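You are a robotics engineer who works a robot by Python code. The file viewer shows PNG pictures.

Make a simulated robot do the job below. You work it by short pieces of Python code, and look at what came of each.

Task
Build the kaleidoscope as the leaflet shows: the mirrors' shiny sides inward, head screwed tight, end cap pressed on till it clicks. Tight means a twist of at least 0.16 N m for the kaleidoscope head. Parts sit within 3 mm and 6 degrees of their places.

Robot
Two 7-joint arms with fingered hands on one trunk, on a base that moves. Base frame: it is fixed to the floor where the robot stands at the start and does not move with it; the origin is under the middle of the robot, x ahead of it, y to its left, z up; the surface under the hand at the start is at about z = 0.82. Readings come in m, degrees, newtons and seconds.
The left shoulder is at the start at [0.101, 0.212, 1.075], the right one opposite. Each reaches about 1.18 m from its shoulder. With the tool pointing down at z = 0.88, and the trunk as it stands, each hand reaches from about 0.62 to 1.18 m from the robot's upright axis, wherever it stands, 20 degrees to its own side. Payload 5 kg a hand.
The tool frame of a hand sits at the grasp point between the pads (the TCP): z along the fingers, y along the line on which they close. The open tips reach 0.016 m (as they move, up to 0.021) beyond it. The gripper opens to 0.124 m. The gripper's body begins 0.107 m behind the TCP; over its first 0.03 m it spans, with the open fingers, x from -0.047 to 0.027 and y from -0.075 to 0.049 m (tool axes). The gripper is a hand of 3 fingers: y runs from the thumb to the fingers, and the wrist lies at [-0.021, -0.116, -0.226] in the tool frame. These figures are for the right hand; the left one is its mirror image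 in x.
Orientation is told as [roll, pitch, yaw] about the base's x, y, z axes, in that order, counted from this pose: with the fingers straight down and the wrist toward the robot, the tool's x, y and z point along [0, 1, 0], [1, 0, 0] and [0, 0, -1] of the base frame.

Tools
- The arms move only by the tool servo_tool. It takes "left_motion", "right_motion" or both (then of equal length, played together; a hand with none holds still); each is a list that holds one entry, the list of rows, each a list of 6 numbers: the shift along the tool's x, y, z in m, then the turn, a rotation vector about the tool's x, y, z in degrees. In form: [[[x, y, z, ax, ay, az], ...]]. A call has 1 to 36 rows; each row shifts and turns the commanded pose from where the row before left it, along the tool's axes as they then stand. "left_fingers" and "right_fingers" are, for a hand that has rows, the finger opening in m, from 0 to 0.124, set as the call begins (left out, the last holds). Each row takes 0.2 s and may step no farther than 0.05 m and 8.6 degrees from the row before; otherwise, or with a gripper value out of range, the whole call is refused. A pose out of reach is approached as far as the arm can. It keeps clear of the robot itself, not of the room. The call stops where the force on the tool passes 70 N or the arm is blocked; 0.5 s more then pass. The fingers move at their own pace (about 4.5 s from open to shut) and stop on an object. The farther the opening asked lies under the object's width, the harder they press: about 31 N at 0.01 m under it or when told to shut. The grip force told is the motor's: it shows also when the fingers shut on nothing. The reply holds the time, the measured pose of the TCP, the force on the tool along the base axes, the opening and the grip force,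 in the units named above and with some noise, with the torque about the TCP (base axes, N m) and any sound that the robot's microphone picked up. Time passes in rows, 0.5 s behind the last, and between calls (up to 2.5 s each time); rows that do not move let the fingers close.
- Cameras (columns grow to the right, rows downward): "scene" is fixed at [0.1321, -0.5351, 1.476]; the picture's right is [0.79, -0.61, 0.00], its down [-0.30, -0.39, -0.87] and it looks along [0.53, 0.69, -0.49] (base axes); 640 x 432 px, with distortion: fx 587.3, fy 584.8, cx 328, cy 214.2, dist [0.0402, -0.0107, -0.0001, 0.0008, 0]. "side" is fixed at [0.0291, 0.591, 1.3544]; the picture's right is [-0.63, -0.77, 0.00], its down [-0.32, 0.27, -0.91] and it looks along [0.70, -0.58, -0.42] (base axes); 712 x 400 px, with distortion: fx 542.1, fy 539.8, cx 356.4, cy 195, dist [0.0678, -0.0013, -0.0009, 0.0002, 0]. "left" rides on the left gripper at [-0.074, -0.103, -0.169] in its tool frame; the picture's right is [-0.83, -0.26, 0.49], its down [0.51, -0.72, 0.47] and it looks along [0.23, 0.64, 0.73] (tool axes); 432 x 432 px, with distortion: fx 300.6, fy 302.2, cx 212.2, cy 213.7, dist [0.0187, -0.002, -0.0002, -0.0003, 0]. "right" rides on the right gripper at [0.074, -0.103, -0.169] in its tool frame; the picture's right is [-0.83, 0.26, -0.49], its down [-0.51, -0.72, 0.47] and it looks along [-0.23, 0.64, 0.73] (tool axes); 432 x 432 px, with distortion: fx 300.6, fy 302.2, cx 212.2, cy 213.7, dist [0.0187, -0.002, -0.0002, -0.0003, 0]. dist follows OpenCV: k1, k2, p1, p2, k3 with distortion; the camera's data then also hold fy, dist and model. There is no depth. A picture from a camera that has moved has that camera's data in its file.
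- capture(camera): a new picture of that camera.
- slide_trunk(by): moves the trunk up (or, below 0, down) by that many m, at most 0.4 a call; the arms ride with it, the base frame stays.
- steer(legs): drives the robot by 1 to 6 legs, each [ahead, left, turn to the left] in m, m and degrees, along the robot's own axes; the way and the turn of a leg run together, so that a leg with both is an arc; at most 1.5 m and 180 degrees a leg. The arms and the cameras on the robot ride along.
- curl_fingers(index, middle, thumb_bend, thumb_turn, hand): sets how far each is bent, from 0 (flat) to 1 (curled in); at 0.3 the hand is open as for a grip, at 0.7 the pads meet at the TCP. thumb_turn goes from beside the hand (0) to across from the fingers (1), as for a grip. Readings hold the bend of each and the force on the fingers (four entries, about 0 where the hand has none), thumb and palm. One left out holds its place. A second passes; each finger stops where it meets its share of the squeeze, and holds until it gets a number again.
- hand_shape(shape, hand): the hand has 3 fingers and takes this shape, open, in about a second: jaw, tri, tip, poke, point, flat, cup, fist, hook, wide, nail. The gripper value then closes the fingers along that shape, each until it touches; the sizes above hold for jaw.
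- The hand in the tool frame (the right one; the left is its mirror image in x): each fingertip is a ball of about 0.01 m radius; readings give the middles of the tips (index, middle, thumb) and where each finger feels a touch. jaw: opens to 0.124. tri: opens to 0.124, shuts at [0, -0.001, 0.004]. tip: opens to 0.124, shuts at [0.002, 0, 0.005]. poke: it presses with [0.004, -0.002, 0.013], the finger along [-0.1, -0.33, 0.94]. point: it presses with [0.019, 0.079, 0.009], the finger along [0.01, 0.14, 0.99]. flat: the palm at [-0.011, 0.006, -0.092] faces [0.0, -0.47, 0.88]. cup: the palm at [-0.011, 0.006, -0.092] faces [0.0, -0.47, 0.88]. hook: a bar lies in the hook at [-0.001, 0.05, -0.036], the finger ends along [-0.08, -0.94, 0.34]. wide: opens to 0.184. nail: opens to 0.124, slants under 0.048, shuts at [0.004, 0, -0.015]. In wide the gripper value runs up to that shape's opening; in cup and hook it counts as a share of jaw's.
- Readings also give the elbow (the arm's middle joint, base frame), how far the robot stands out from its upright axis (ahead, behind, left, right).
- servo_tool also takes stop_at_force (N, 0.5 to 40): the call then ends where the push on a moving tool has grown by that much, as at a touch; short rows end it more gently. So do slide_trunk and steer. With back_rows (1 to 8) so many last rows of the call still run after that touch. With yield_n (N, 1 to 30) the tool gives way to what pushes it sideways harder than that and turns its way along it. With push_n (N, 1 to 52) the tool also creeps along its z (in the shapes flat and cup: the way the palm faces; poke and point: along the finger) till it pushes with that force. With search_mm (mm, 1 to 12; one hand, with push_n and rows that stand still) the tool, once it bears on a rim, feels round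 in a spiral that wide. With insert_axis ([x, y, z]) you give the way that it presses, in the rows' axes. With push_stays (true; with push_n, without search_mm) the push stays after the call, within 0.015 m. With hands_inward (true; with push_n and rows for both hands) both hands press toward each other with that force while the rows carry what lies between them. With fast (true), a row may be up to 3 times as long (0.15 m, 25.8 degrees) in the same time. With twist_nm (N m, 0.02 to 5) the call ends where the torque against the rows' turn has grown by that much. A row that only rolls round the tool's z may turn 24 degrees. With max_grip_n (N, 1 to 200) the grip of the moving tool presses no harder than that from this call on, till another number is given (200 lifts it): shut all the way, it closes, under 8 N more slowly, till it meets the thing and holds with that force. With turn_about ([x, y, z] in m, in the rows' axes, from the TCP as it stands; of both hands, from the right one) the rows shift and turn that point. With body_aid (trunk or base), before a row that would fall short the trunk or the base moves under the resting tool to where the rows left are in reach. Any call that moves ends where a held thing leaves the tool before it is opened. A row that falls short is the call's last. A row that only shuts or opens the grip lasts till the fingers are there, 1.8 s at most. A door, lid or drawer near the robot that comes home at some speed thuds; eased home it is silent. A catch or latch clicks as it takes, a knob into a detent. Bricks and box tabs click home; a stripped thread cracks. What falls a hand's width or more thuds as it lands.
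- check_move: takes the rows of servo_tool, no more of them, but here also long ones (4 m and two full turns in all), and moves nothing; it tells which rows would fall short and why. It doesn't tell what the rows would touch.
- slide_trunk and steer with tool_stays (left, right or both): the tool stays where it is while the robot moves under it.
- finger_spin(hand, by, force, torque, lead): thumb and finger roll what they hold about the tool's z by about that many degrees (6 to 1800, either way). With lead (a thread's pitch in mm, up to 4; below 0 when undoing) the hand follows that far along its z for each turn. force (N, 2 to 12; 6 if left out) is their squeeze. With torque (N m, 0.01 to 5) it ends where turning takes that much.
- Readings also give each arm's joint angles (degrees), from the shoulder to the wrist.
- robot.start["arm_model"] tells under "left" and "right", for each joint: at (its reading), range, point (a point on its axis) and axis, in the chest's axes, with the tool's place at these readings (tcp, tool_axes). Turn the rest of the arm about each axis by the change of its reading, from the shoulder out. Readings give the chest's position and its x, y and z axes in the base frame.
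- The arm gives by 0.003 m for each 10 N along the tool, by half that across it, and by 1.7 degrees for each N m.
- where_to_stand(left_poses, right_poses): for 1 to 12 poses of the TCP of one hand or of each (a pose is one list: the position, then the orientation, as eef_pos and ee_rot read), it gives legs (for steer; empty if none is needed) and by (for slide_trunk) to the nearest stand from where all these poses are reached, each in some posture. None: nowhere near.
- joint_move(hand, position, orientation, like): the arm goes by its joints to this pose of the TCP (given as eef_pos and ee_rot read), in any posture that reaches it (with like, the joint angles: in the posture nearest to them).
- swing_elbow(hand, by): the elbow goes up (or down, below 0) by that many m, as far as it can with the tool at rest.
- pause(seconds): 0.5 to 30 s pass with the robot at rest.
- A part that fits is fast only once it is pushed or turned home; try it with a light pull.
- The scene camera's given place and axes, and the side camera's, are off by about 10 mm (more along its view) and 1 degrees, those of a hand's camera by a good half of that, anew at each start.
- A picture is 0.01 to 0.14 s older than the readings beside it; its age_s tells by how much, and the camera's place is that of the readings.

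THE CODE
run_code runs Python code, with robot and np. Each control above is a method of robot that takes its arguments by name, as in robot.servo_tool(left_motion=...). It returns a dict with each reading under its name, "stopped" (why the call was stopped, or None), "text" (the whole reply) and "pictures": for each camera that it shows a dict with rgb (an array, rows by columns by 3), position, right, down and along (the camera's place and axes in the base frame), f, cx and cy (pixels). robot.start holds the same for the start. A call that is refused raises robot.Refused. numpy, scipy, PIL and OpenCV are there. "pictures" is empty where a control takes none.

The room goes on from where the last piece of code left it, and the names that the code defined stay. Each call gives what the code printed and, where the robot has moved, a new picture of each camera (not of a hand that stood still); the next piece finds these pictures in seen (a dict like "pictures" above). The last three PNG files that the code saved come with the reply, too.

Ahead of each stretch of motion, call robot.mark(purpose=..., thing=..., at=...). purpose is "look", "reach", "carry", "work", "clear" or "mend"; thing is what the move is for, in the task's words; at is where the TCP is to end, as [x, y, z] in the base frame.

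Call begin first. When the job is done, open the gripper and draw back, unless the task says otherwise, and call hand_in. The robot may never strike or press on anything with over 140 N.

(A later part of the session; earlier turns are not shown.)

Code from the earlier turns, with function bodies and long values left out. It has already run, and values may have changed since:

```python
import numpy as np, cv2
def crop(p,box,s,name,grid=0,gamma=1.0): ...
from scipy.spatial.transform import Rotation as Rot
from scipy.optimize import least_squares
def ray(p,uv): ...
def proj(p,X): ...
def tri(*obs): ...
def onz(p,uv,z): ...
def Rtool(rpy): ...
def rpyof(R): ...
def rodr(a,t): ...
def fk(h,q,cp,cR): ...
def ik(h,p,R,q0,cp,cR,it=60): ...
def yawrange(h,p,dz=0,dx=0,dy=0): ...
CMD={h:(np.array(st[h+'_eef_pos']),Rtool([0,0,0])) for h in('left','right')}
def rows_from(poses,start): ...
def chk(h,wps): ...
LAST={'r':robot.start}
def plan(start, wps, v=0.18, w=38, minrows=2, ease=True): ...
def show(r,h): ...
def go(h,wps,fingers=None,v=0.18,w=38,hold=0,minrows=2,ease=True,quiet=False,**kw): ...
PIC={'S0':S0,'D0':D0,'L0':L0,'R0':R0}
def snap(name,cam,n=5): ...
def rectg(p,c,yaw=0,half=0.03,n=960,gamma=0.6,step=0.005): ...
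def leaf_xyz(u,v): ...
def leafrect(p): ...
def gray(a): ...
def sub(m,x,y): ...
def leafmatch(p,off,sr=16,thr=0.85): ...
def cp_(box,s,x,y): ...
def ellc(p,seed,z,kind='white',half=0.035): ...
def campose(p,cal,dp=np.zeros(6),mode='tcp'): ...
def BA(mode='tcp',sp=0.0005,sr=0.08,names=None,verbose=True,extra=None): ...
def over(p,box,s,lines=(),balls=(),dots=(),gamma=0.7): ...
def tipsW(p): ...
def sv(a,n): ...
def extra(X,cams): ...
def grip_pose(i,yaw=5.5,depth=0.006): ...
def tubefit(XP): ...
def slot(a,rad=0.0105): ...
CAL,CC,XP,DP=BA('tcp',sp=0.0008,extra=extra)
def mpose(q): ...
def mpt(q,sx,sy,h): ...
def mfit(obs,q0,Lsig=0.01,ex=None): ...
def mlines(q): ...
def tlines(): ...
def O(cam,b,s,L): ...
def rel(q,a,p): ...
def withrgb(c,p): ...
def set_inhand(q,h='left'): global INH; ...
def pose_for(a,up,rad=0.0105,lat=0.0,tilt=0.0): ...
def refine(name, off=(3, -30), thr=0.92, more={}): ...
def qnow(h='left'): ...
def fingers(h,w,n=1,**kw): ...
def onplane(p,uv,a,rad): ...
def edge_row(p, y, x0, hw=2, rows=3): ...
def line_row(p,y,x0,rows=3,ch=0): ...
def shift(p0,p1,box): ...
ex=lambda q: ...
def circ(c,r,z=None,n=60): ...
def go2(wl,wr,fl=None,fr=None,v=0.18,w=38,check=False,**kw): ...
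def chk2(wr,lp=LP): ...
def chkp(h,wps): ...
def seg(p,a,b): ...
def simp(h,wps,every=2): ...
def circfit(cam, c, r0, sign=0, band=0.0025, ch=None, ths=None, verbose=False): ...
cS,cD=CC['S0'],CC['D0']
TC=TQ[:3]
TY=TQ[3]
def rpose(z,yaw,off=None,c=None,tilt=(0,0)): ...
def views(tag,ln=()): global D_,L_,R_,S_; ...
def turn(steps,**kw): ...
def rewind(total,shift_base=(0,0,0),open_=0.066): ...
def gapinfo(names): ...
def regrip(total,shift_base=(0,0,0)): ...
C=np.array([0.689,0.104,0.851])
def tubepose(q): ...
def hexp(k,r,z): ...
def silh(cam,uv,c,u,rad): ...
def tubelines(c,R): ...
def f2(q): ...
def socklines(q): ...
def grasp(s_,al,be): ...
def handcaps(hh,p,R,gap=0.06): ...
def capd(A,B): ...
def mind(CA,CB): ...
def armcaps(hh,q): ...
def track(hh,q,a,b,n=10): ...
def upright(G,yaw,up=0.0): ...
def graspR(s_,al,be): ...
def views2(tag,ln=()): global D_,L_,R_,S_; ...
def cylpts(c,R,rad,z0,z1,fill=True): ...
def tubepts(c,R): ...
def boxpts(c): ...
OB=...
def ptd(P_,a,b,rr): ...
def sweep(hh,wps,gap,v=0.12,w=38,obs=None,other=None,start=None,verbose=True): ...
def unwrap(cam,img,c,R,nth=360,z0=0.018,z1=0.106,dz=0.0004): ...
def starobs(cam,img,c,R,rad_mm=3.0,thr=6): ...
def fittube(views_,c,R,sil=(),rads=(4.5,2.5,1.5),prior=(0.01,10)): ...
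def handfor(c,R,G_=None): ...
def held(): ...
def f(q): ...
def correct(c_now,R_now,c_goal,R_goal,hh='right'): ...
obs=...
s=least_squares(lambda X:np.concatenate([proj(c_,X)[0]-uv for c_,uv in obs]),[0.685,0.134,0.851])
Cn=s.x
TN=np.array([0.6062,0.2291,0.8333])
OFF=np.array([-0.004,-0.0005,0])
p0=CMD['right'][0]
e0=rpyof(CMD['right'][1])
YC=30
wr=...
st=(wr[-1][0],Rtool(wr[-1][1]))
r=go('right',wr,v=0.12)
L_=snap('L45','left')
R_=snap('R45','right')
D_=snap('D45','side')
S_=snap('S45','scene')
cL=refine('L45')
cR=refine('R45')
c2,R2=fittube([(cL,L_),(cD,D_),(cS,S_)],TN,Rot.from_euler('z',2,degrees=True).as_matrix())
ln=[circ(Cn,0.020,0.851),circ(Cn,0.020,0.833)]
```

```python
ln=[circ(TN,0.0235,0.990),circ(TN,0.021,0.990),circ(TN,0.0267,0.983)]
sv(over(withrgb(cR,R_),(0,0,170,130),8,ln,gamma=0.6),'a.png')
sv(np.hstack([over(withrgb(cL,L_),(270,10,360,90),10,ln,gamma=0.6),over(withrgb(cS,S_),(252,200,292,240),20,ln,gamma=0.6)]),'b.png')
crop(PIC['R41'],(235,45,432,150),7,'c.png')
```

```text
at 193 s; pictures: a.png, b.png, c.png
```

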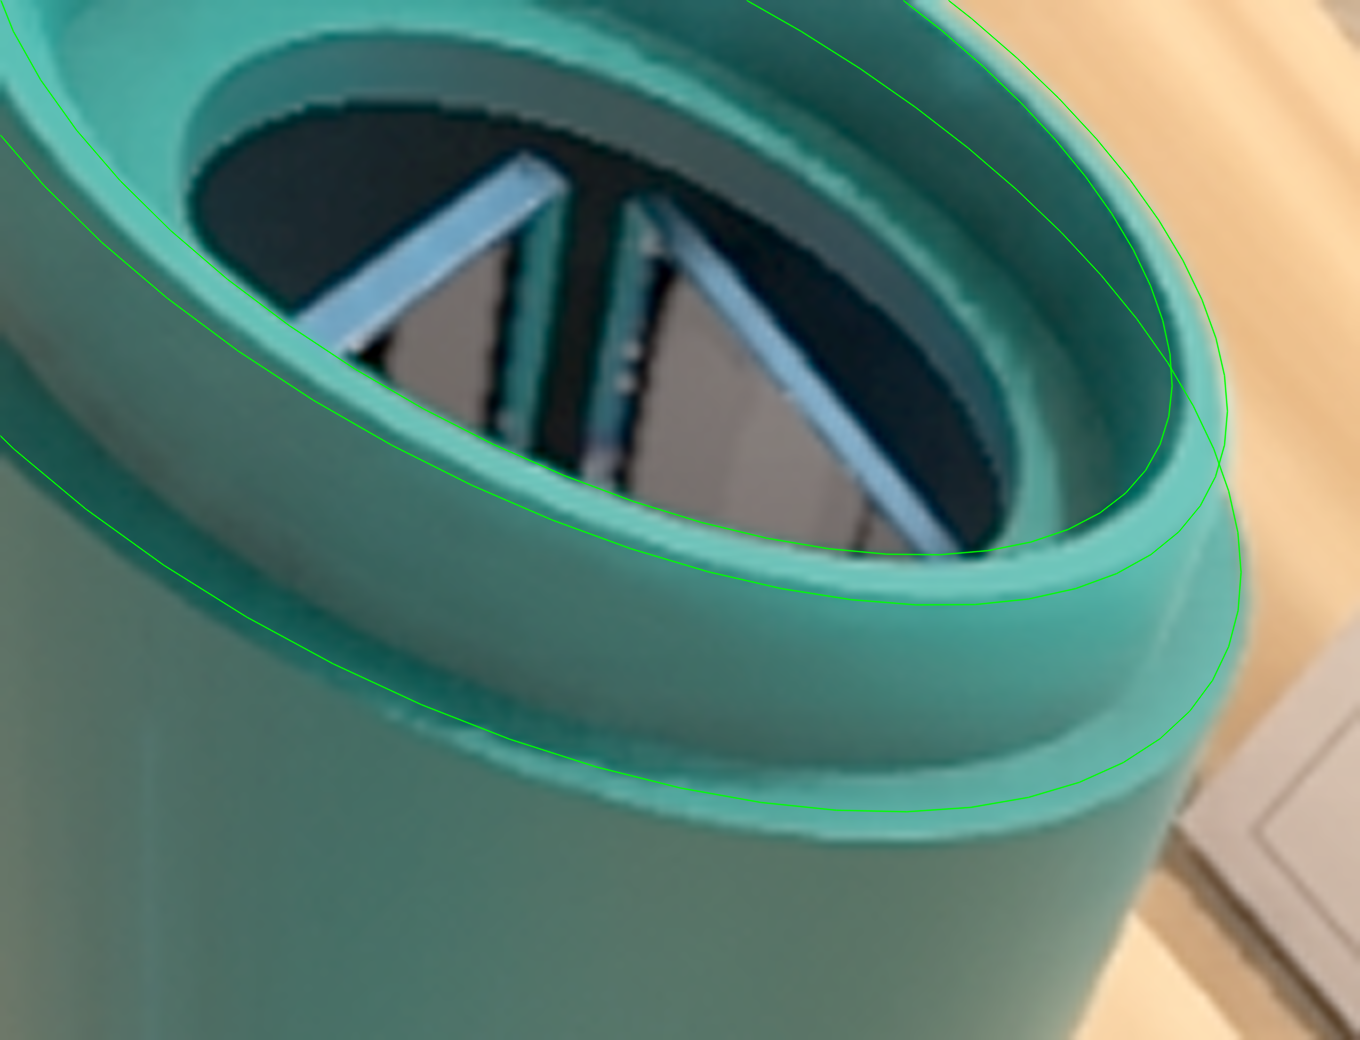

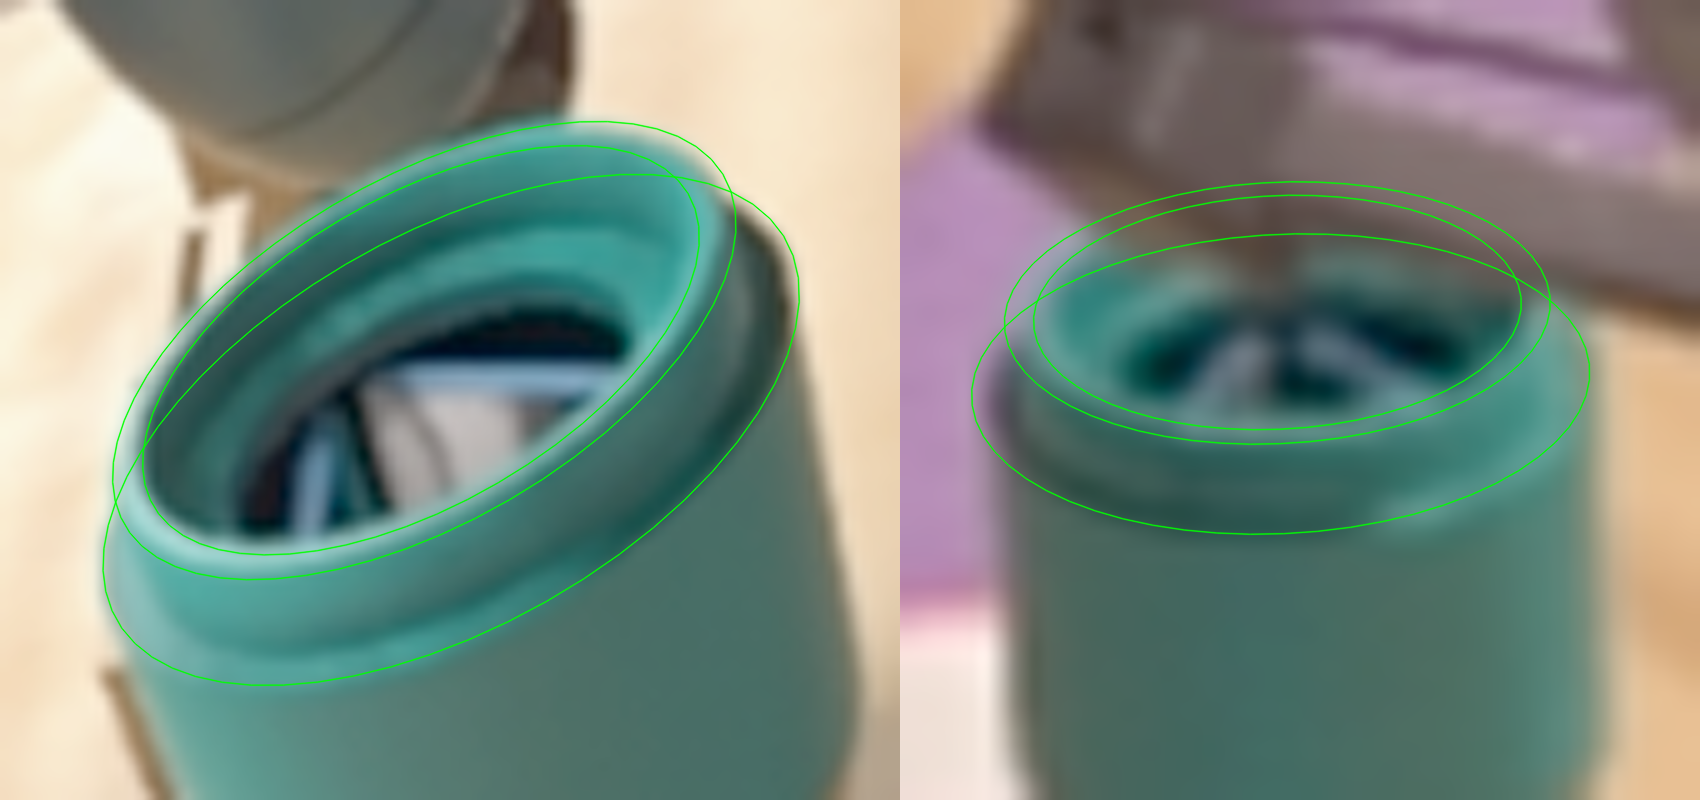

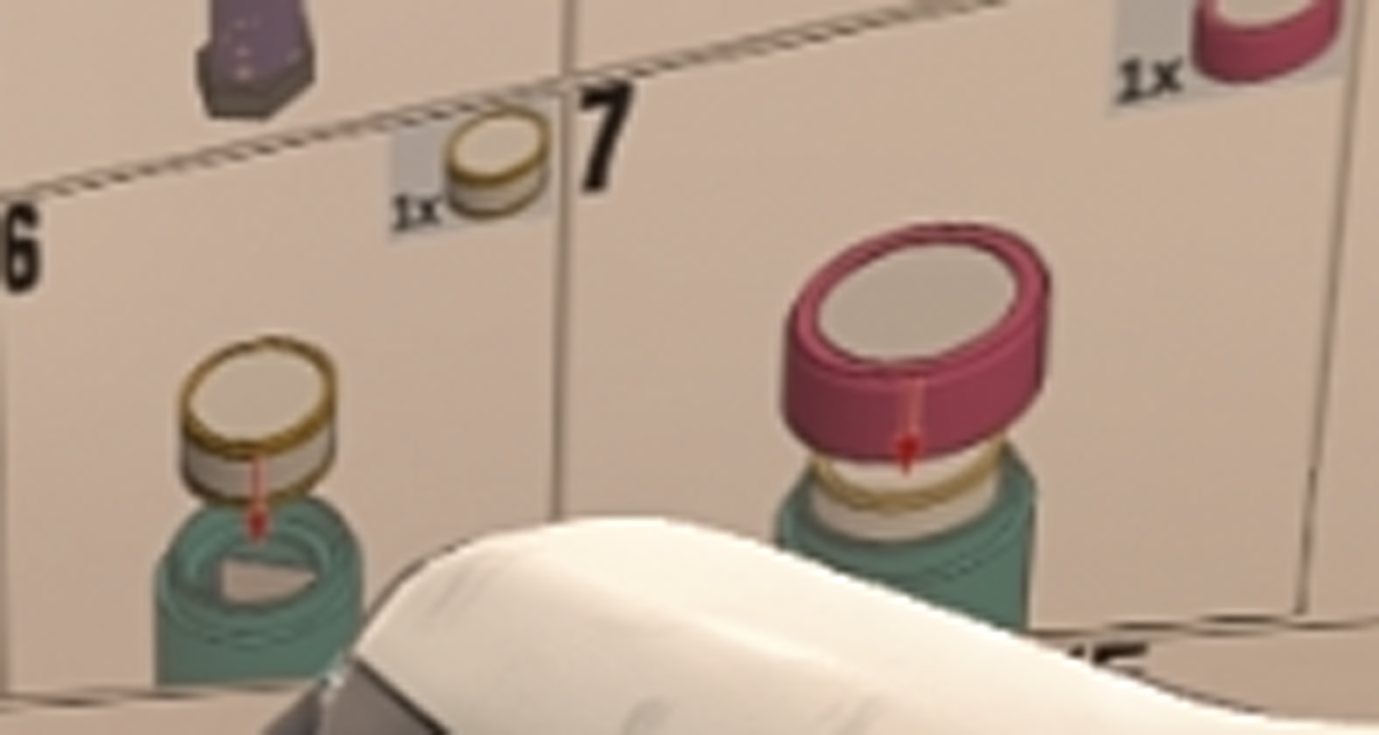

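```python
print(list(PIC.keys()))
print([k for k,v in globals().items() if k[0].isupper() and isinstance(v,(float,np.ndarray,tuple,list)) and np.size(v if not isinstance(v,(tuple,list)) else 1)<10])
for k,v in list(globals().items()):
    if k[0].isupper() and isinstance(v,(float,np.ndarray)) and np.size(v)<7: print(k,v)
ks=[k for k in PIC if k[0]=='L' and np.linalg.norm(PIC[k]['tcp']-[0.66,0.41,0.97])<0.01]
print(ks)
ims=[]
for k in ks[-24:]:
    a=np.ascontiguousarray(cv2.resize(PIC[k]['rgb'][0:110,250:370],None,fx=2,fy=2));cv2.putText(a,k,(3,15),0,0.5,(255,0,0),2);ims.append(a)
while len(ims)%6:ims.append(ims[0]*0)
sv(np.vstack([np.hstack(ims[i:i+6]) for i in range(0,len(ims),6)]),'a.png')
```

```text
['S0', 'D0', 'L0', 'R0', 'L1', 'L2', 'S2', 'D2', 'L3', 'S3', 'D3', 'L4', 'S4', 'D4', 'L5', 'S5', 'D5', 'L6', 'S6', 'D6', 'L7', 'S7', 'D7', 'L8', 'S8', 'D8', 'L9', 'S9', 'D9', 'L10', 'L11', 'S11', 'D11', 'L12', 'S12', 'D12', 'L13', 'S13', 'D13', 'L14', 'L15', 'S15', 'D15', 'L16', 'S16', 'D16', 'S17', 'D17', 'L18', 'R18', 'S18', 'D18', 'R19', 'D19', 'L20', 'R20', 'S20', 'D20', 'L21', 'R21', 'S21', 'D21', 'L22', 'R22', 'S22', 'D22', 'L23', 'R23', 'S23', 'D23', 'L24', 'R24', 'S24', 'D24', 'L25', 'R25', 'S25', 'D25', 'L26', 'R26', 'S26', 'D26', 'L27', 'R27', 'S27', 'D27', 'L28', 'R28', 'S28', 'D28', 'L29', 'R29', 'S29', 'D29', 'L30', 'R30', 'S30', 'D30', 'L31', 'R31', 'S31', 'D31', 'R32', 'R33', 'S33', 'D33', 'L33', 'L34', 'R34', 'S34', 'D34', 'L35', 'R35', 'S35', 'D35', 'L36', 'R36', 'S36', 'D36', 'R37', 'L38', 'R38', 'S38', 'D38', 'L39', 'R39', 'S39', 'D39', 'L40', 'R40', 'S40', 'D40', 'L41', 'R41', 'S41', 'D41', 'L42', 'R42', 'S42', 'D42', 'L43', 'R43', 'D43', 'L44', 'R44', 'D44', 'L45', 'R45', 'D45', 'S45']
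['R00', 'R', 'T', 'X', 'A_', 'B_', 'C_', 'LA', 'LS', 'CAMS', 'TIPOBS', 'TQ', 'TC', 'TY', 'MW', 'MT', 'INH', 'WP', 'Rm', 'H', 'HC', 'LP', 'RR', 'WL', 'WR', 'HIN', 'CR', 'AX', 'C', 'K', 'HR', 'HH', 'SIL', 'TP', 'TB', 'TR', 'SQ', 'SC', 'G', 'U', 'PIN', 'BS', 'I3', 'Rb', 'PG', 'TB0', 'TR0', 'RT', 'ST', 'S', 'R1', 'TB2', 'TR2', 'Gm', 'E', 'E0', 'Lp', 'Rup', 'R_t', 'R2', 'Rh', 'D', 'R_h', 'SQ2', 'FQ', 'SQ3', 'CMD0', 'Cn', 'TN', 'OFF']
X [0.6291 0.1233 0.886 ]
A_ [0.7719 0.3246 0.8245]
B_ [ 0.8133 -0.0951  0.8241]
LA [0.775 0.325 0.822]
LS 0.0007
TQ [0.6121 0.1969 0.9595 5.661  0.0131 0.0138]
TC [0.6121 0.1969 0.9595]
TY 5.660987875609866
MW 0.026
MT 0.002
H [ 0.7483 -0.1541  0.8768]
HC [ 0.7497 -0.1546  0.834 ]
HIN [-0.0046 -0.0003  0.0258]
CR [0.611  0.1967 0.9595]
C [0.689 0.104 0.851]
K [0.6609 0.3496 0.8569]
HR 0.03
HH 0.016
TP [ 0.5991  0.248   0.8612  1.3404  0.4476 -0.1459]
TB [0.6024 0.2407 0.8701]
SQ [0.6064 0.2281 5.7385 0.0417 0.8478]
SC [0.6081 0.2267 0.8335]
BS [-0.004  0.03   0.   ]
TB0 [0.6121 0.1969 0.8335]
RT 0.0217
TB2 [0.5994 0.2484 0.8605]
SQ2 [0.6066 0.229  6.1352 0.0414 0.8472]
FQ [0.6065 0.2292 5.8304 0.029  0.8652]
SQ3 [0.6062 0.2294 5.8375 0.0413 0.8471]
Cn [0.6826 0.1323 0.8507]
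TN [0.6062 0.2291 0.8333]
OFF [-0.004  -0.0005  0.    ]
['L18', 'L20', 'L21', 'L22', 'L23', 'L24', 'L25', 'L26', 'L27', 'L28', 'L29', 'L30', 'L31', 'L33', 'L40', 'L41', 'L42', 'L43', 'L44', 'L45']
at 193 s; pictures: a.png
```

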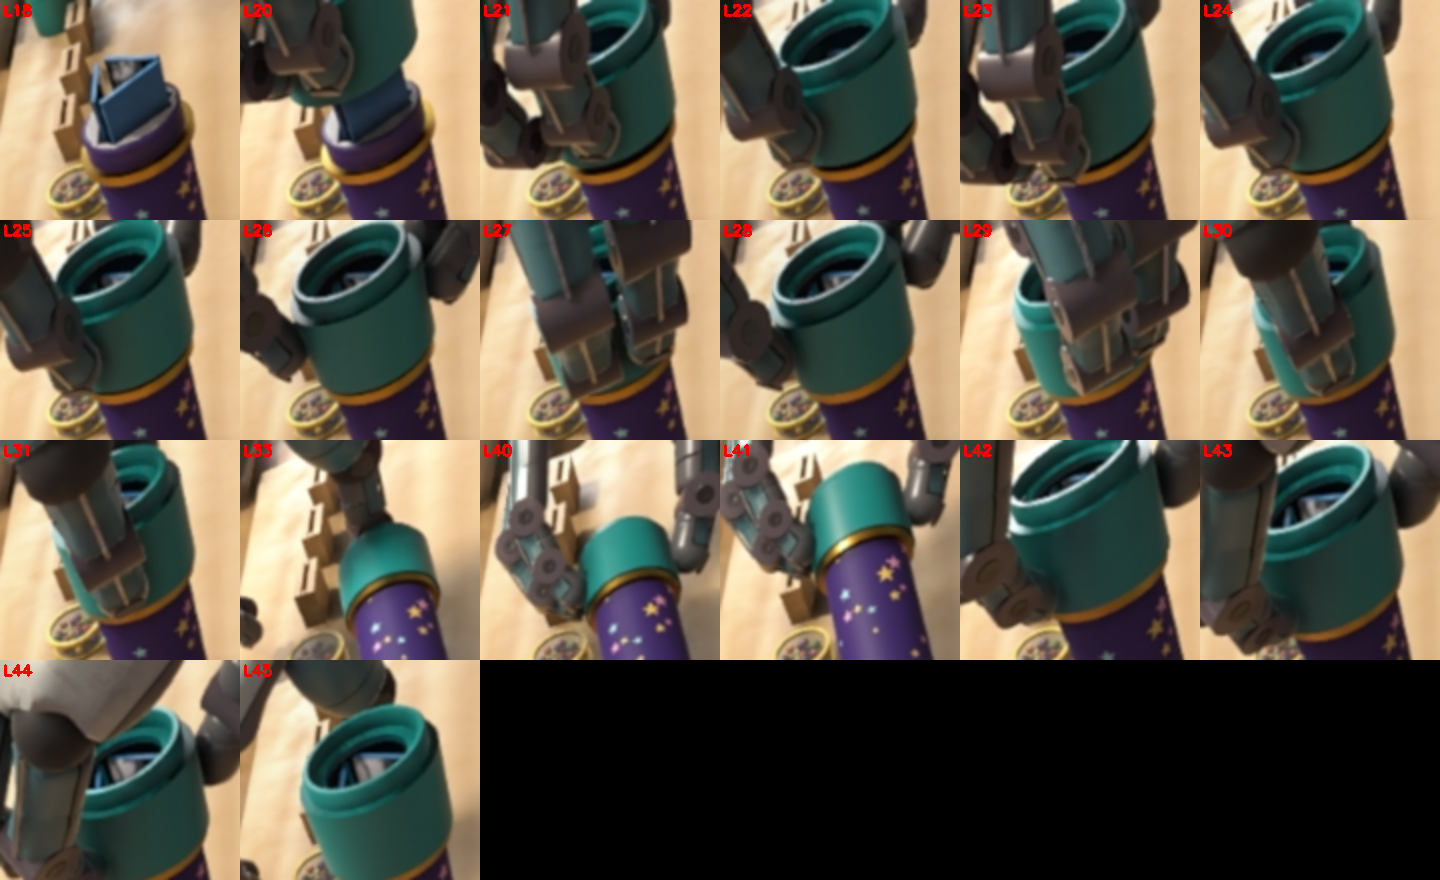

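```python
def mirtops(c,yaw,z,ap=0.0093):
    L=[]
    for k in range(3):
        a=np.radians(yaw+120*k);n=np.array([np.cos(a),np.sin(a),0]);t=np.array([-np.sin(a),np.cos(a),0]);o=np.array([c[0],c[1],z])+ap*n
        L.append([o+0.013*t*i+0.001*n*j for i,j in((1,1),(1,-1),(-1,-1),(-1,1),(1,1))])
    return L
c18=CC.get('L18') or refine('L18')
z=0.9785
sv(np.hstack([over(withrgb(c18,PIC['L18']),(285,15,355,85),12,mirtops(TC,TY,z),gamma=0.6),over(withrgb(cL,L_),(280,15,350,85),12,mirtops(TN,4.5,z),gamma=0.6)]),'a.png')
sv(over(withrgb(cR,R_),(0,0,170,130),6,mirtops(TN,4.5,z),gamma=0.6),'b.png')
```

```text
at 193 s; pictures: a.png, b.png
```

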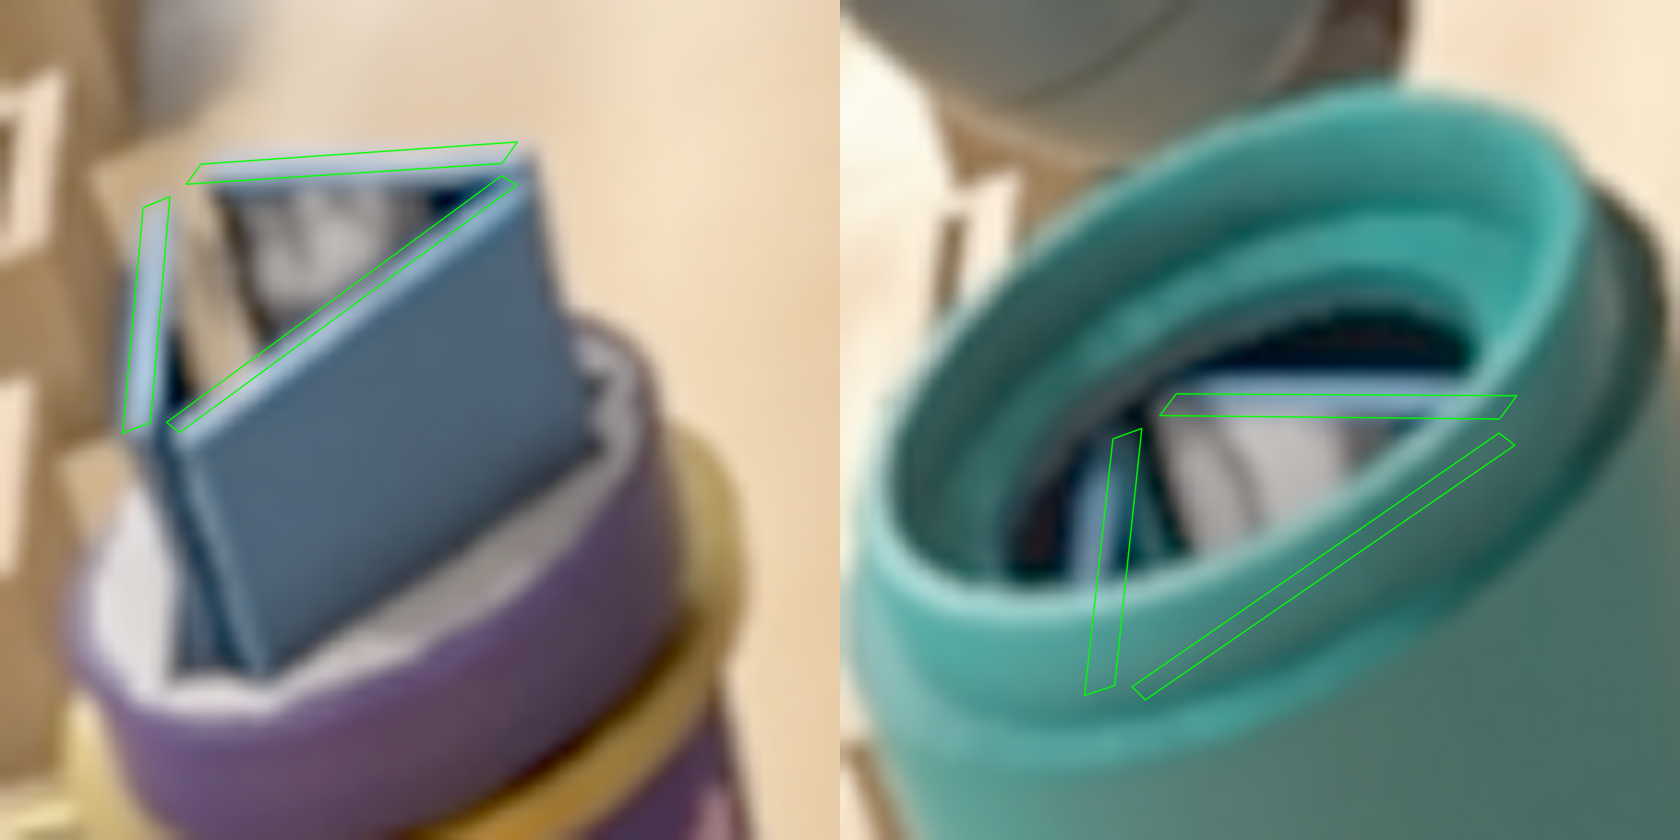

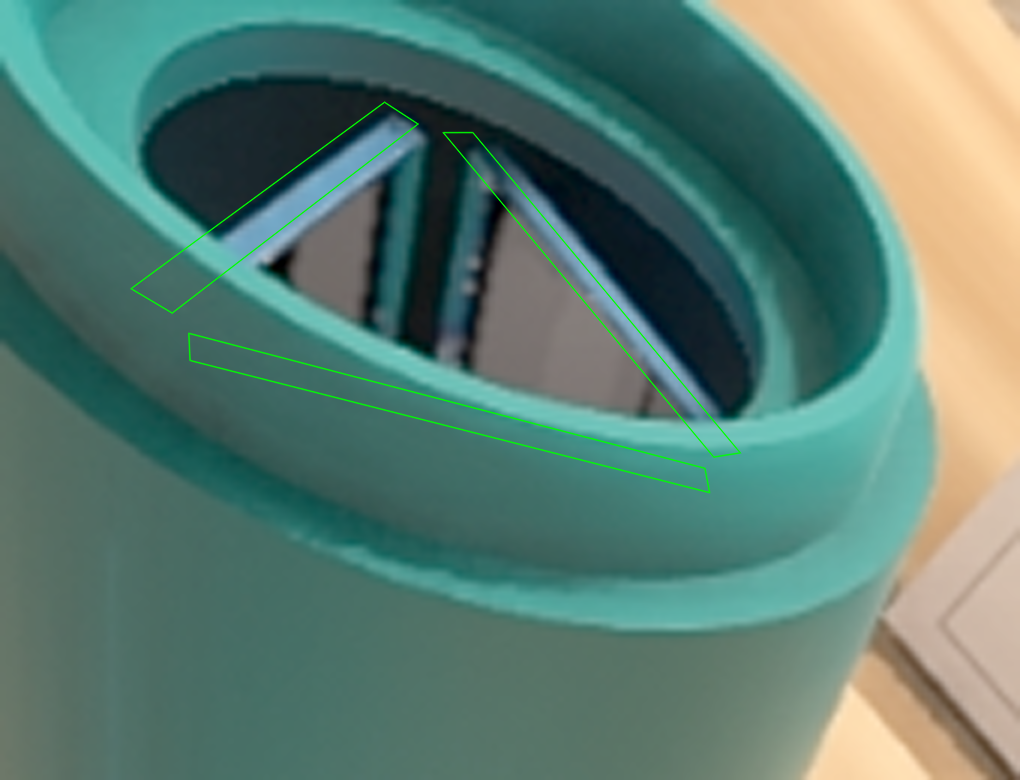

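```python
w_=rpose(0.8515,YC,OFF,Cn+[0.0004,0.0006,0])
r=go('right',[w_],fingers=0.048,v=0.04,max_grip_n=8)
L_=snap('L46','left');R_=snap('R46','right');D_=snap('D46','side');S_=snap('S46','scene')
cL=refine('L46');cR=refine('R46')
p=np.array(r['right_eef_pos']);Rh=Rtool(r['right_ee_rot']);bl=[(p+Rh@np.array(t),0.008) for t in r['right_fingertips']]
print(Rh.T@(Cn-p),[b[0] for b in bl])
ln=[circ(Cn,0.020,0.851),circ(Cn,0.020,0.833)]
sv(np.hstack([over(withrgb(cL,L_),(245,65,315,135),10,ln,bl,gamma=0.8),over(withrgb(cD,D_),(305,240,360,290),14,ln,bl,gamma=0.8)]),'a.png')
sv(over(withrgb(cR,R_),(160,190,290,350),5,ln,bl),'b.png')
```

```text
t 194.6 stopped None | pos [0.6808, 0.1354, 0.8513] rot [0.2, 0.1, 29.7] F [-0.6, 0.4, 0.7] T [-0.02, 0.01, 0.0] gap 0.0506 grip 0.1
   cmd [0.6814 0.1367 0.8515] [ 0.  0. 30.] q [131.3, 24.9, -94.7, 114.3, -120.8, 68.5, -112.9] elbow [0.5499, -0.3819, 1.1072] chest [0.085, 0.0009, 1.087]
   tips [[0.0093, 0.0337, 0.0056], [-0.0149, 0.0348, 0.0052], [-0.0005, -0.0356, 0.0033]] ff [0.1, 0.0, 0.0, 0.0, 0.1, 0.0]
    {"right joints allow a turn about the tool's z of": [320.0, -40.0]}
L46 4 dp [ 0.32  0.75 -0.47] [0.01 0.01 0.07] max res 0.9
R46 2 dp [-0.27  0.34  0.92] [-0.   -0.03  0.02] max res 1.2
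[-0.0035  0.      0.0006] [array([0.7054, 0.1602, 0.8457]), array([0.7184, 0.1397, 0.846 ]), array([0.6501, 0.1173, 0.8481])]
at 195 s; pictures: scene, right, side, a.png, b.png
```

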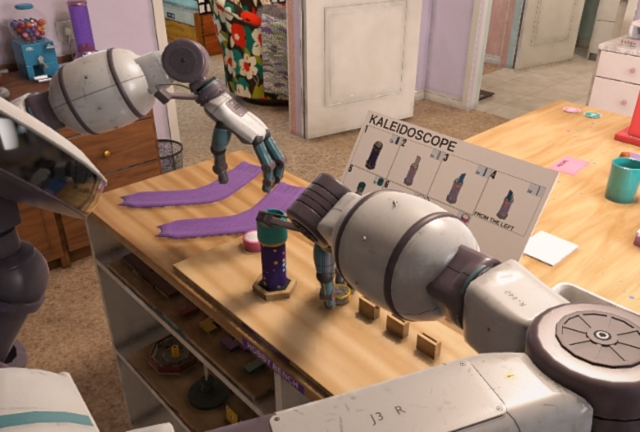

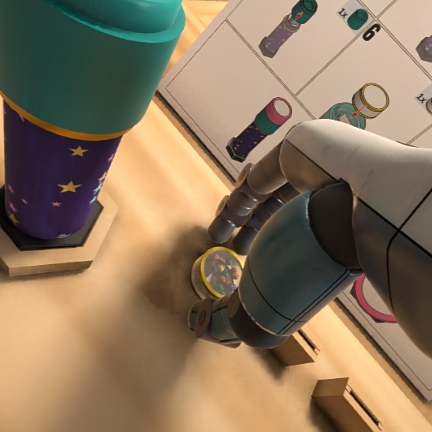

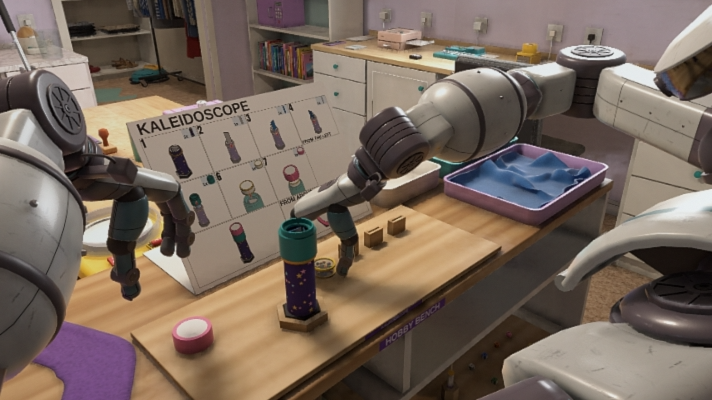

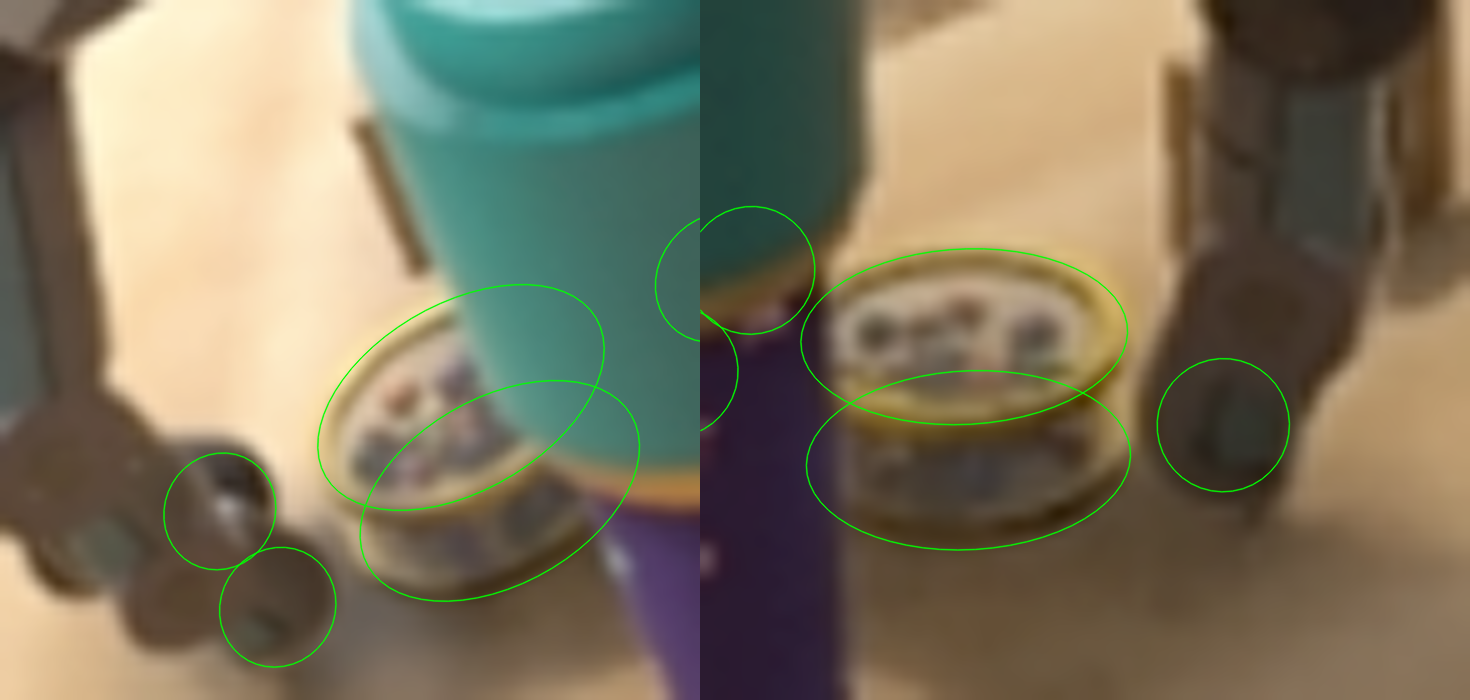

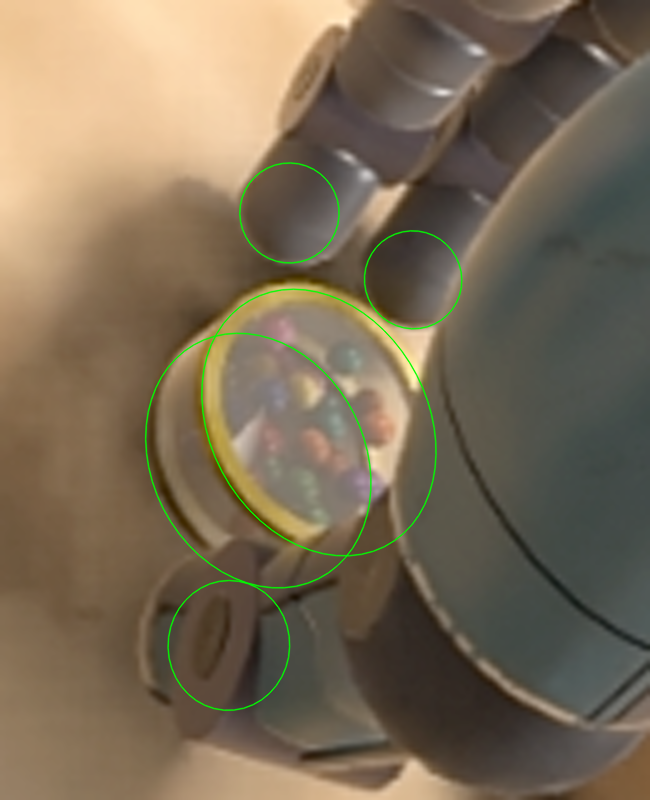

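```python
r=go('right',[(CMD['right'][0]+[0,0,-0.0008],[0,0,YC])],fingers=0.022,hold=3,max_grip_n=8)
assert min(r['right_finger forces'][0],r['right_finger forces'][1],r['right_finger forces'][4])>0.8, 'check grip'
robot.mark(purpose='carry',thing='bead cell',at=[float(x) for x in rpose(1.002,YC,OFF,TN)[0]])
zg=r['right_eef_pos'][2]
r=go('right',[(CMD['right'][0]+[0,0,0.025],[0,0,YC])],v=0.06)
L_=snap('L47','left');R_=snap('R47','right');D_=snap('D47','side');S_=snap('S47','scene')
cL=refine('L47');cR=refine('R47')
dz=r['right_eef_pos'][2]-zg
ln=[circ(Cn,0.020,0.851+dz),circ(Cn,0.020,0.834+dz)]
sv(np.hstack([over(withrgb(cL,L_),(235,50,305,120),10,ln,gamma=0.8),over(withrgb(cD,D_),(305,228,360,278),14,ln,gamma=0.8)]),'a.png')
sv(over(withrgb(cR,R_),(160,190,290,350),5,ln),'b.png')
```

```text
t 196.3 stopped None | pos [0.6808, 0.1353, 0.8511] rot [0.2, 0.1, 29.7] F [0.6, -0.2, 1.7] T [-0.02, 0.05, 0.02] gap 0.0335 grip 5.2
   cmd [0.6814 0.1367 0.8507] [ 0.  0. 30.] q [131.3, 24.9, -94.7, 114.3, -120.8, 68.5, -112.9] elbow [0.5499, -0.3819, 1.1072] chest [0.0848, 0.0009, 1.087]
   tips [[0.0086, 0.0249, 0.0046], [-0.0166, 0.0273, 0.0052], [0.0004, -0.0273, 0.0038]] ff [2.6, 2.4, 0.0, 0.1, 4.9, 0.0]
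    {'left_mean force': [0.11, 0.23, -0.15], 'right_mean force': [0.38, 0.32, 1.63], 'right_touch': [[0.0047, 0.019, 0.0054], [-0.0126, 0.0187, 0.0054], [-0.0011, -0.0188, 0.0044]], "right joints allow a turn about the tool's z of": [320.0, -40.0]}
t 197.5 stopped None | pos [0.6798, 0.1356, 0.8766] rot [0.2, 0.1, 29.7] F [0.2, 0.2, 0.1] T [-0.02, 0.0, -0.02] gap 0.0333 grip 5.8
   cmd [0.6814 0.1367 0.8757] [ 0.  0. 30.] q [132.8, 24.9, -93.3, 114.2, -118.3, 69.5, -113.8] elbow [0.5493, -0.3806, 1.12] chest [0.0849, 0.0009, 1.087]
   tips [[0.0086, 0.0249, 0.0046], [-0.0166, 0.0273, 0.0052], [0.0004, -0.0273, 0.0038]] ff [2.5, 2.2, 0.1, 0.0, 5.0, 0.1]
    {'right_touch': [[0.0037, 0.0186, 0.0056], [-0.0129, 0.0186, 0.0049], [-0.0002, -0.0188, 0.0036]], "right joints allow a turn about the tool's z of": [320.0, -40.0]}
L47 1 dp [ 0.21  0.87 -0.41] [0.03 0.01 0.02] max res 1.1
R47 3 dp [0.23 0.11 0.44] [ 0.01 -0.01  0.  ] max res 0.5
at 198 s; pictures: scene, right, side, a.png, b.png
```

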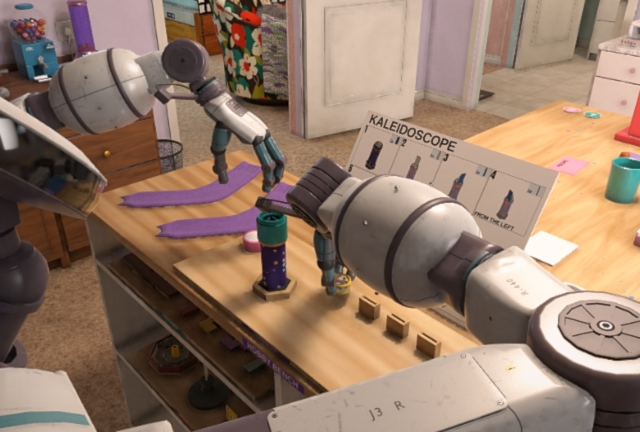

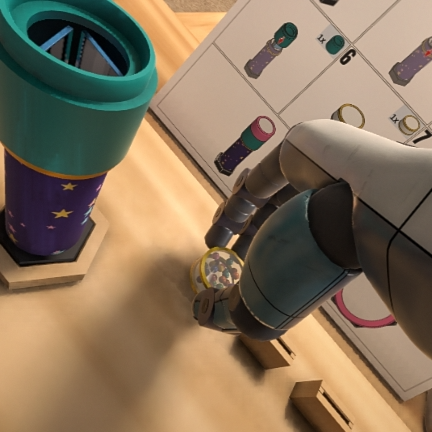

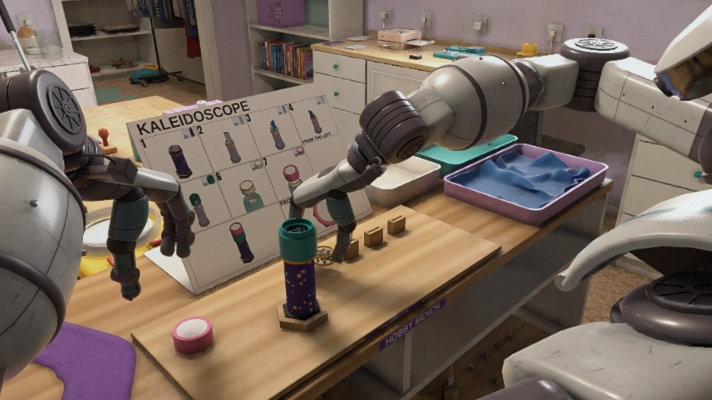

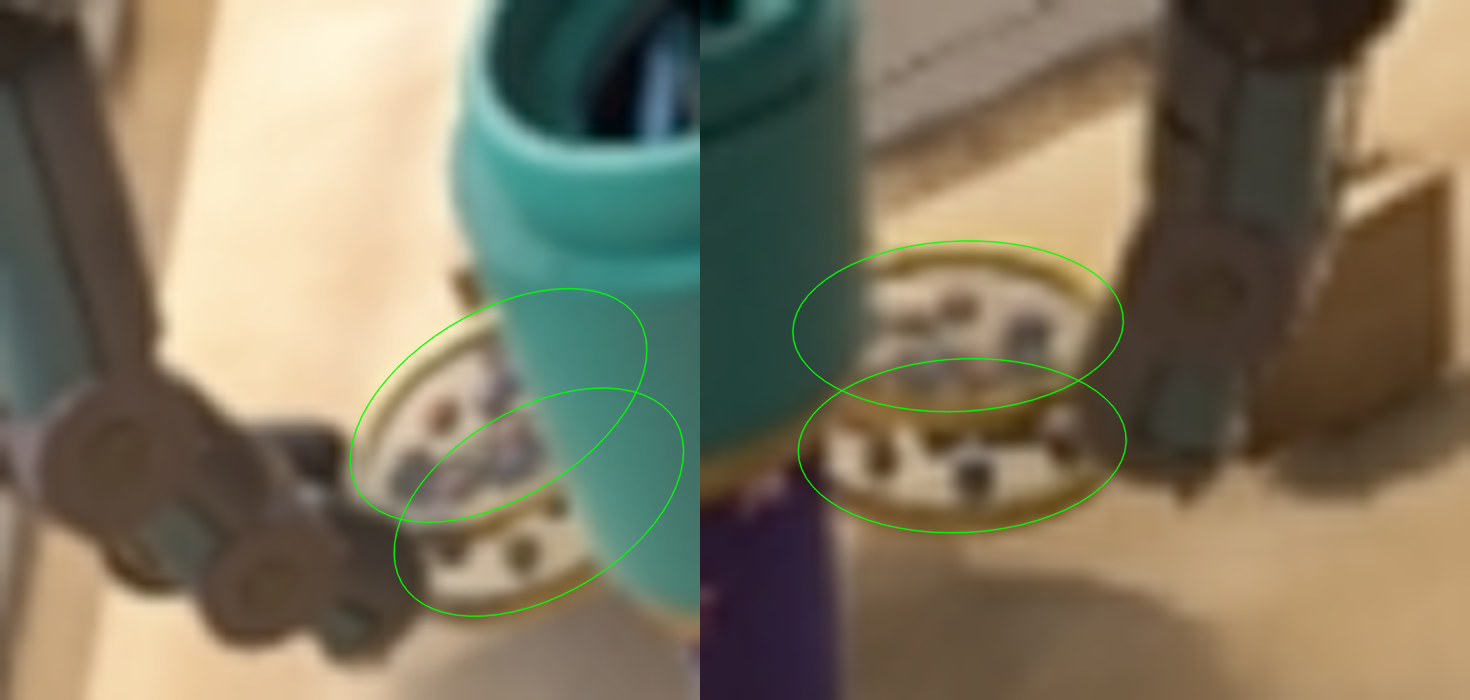

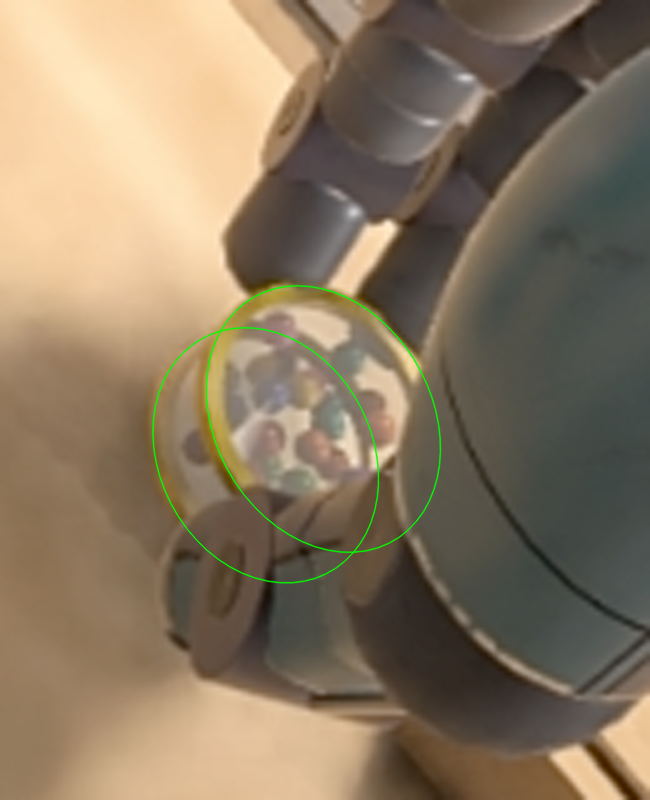

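```python
p0=CMD['right'][0];E_=[0,0,YC]
tgt=rpose(1.0125,YC,np.array([-0.0035,0,0]),TN)[0]+[0.0012,0.0008,0]
wr=[(p0+[0,0,0.10],E_),(np.r_[0.8*p0[:2]+0.2*tgt[:2],1.028],E_),(np.r_[0.1*p0[:2]+0.9*tgt[:2],1.036],E_),(np.r_[tgt[:2],1.028],E_),(tgt,E_)]
ob={k:v for k,v in OB.items() if k!='cell'}
o=sweep('right',wr,0.034,obs=ob,other=handcaps('left',*CMD['left'],0.078));chkp('right',wr)
assert min(o[:-4])[0]>0.008
r=go('right',wr,v=0.11)
L_=snap('L48','left');R_=snap('R48','right');D_=snap('D48','side');S_=snap('S48','scene')
cL=refine('L48');cR=refine('R48')
z=r['right_eef_pos'][2]
ln=[circ(TN,0.020,z),circ(TN,0.020,z-0.017),circ(TN,0.0235,0.990)]
def topviews(ln,boxL=(260,0,360,95)):
    sv(np.hstack([over(withrgb(cL,L_),boxL,8,l,gamma=0.7) for l in(ln,[])]),'a.png')
    sv(np.hstack([over(withrgb(cR,R_),(165,230,255,325),8,l,gamma=0.7) for l in(ln,[])]),'b.png')
    sv(np.hstack([over(withrgb(cD,D_),(270,192,325,247),14,ln,gamma=0.7),over(withrgb(cS,S_),(245,178,300,233),14,ln,gamma=0.7)]),'c.png')
topviews(ln)
```

```text
[(0.038, 'thumb', 'holders'), (0.047, 'thumb', 'holders'), (0.064, 'thumb', 'holders'), (0.07, 'thumbbase', 'tube'), (0.077, 'thumb', 'tube'), (0.073, 'thumb', 'tube'), (0.067, 'thumb', 'tube'), (0.056, 'thumb', 'tube'), (0.039, 'thumb', 'tube'), (0.029, 'thumb', 'tube'), (0.027, 'thumb', 'tube'), (0.01, 'thumb', 'tube')] 
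MIN (0.004, 'thumb', 'tube')
['every row is in reach'] [29, 29, 30, 29, 29, 29, 29, 29, 29]
t 200.8 stopped None | pos [0.6046, 0.2324, 1.0109] rot [0.2, 0.1, 29.7] F [-0.5, -0.1, -0.2] T [0.01, 0.01, 0.02] gap 0.0327 grip 6.2
   cmd [0.6056 0.2329 1.0125] [ 0.  0. 30.] q [144.0, 13.1, -86.1, 111.6, -106.3, 78.5, -107.2] elbow [0.5503, -0.2854, 1.2176] chest [0.0848, 0.0009, 1.0874]
   tips [[0.0086, 0.0249, 0.0046], [-0.016, 0.0265, 0.0051], [0.0007, -0.0265, 0.0045]] ff [2.8, 2.2, 0.0, 0.1, 5.4, 0.1]
    {'right_touch': [[0.0041, 0.0188, 0.0054], [-0.0121, 0.019, 0.0057], [-0.0001, -0.0194, 0.0033]], "right joints allow a turn about the tool's z of": [310.0, -50.0]}
L48 3 dp [ 0.32  0.78 -0.49] [0.01 0.01 0.07] max res 1.0
R48 4 dp [ 0.38 -0.36  1.6 ] [-0.04 -0.04  0.  ] max res 2.0
at 201 s; pictures: scene, right, side, a.png, b.png, c.png
```

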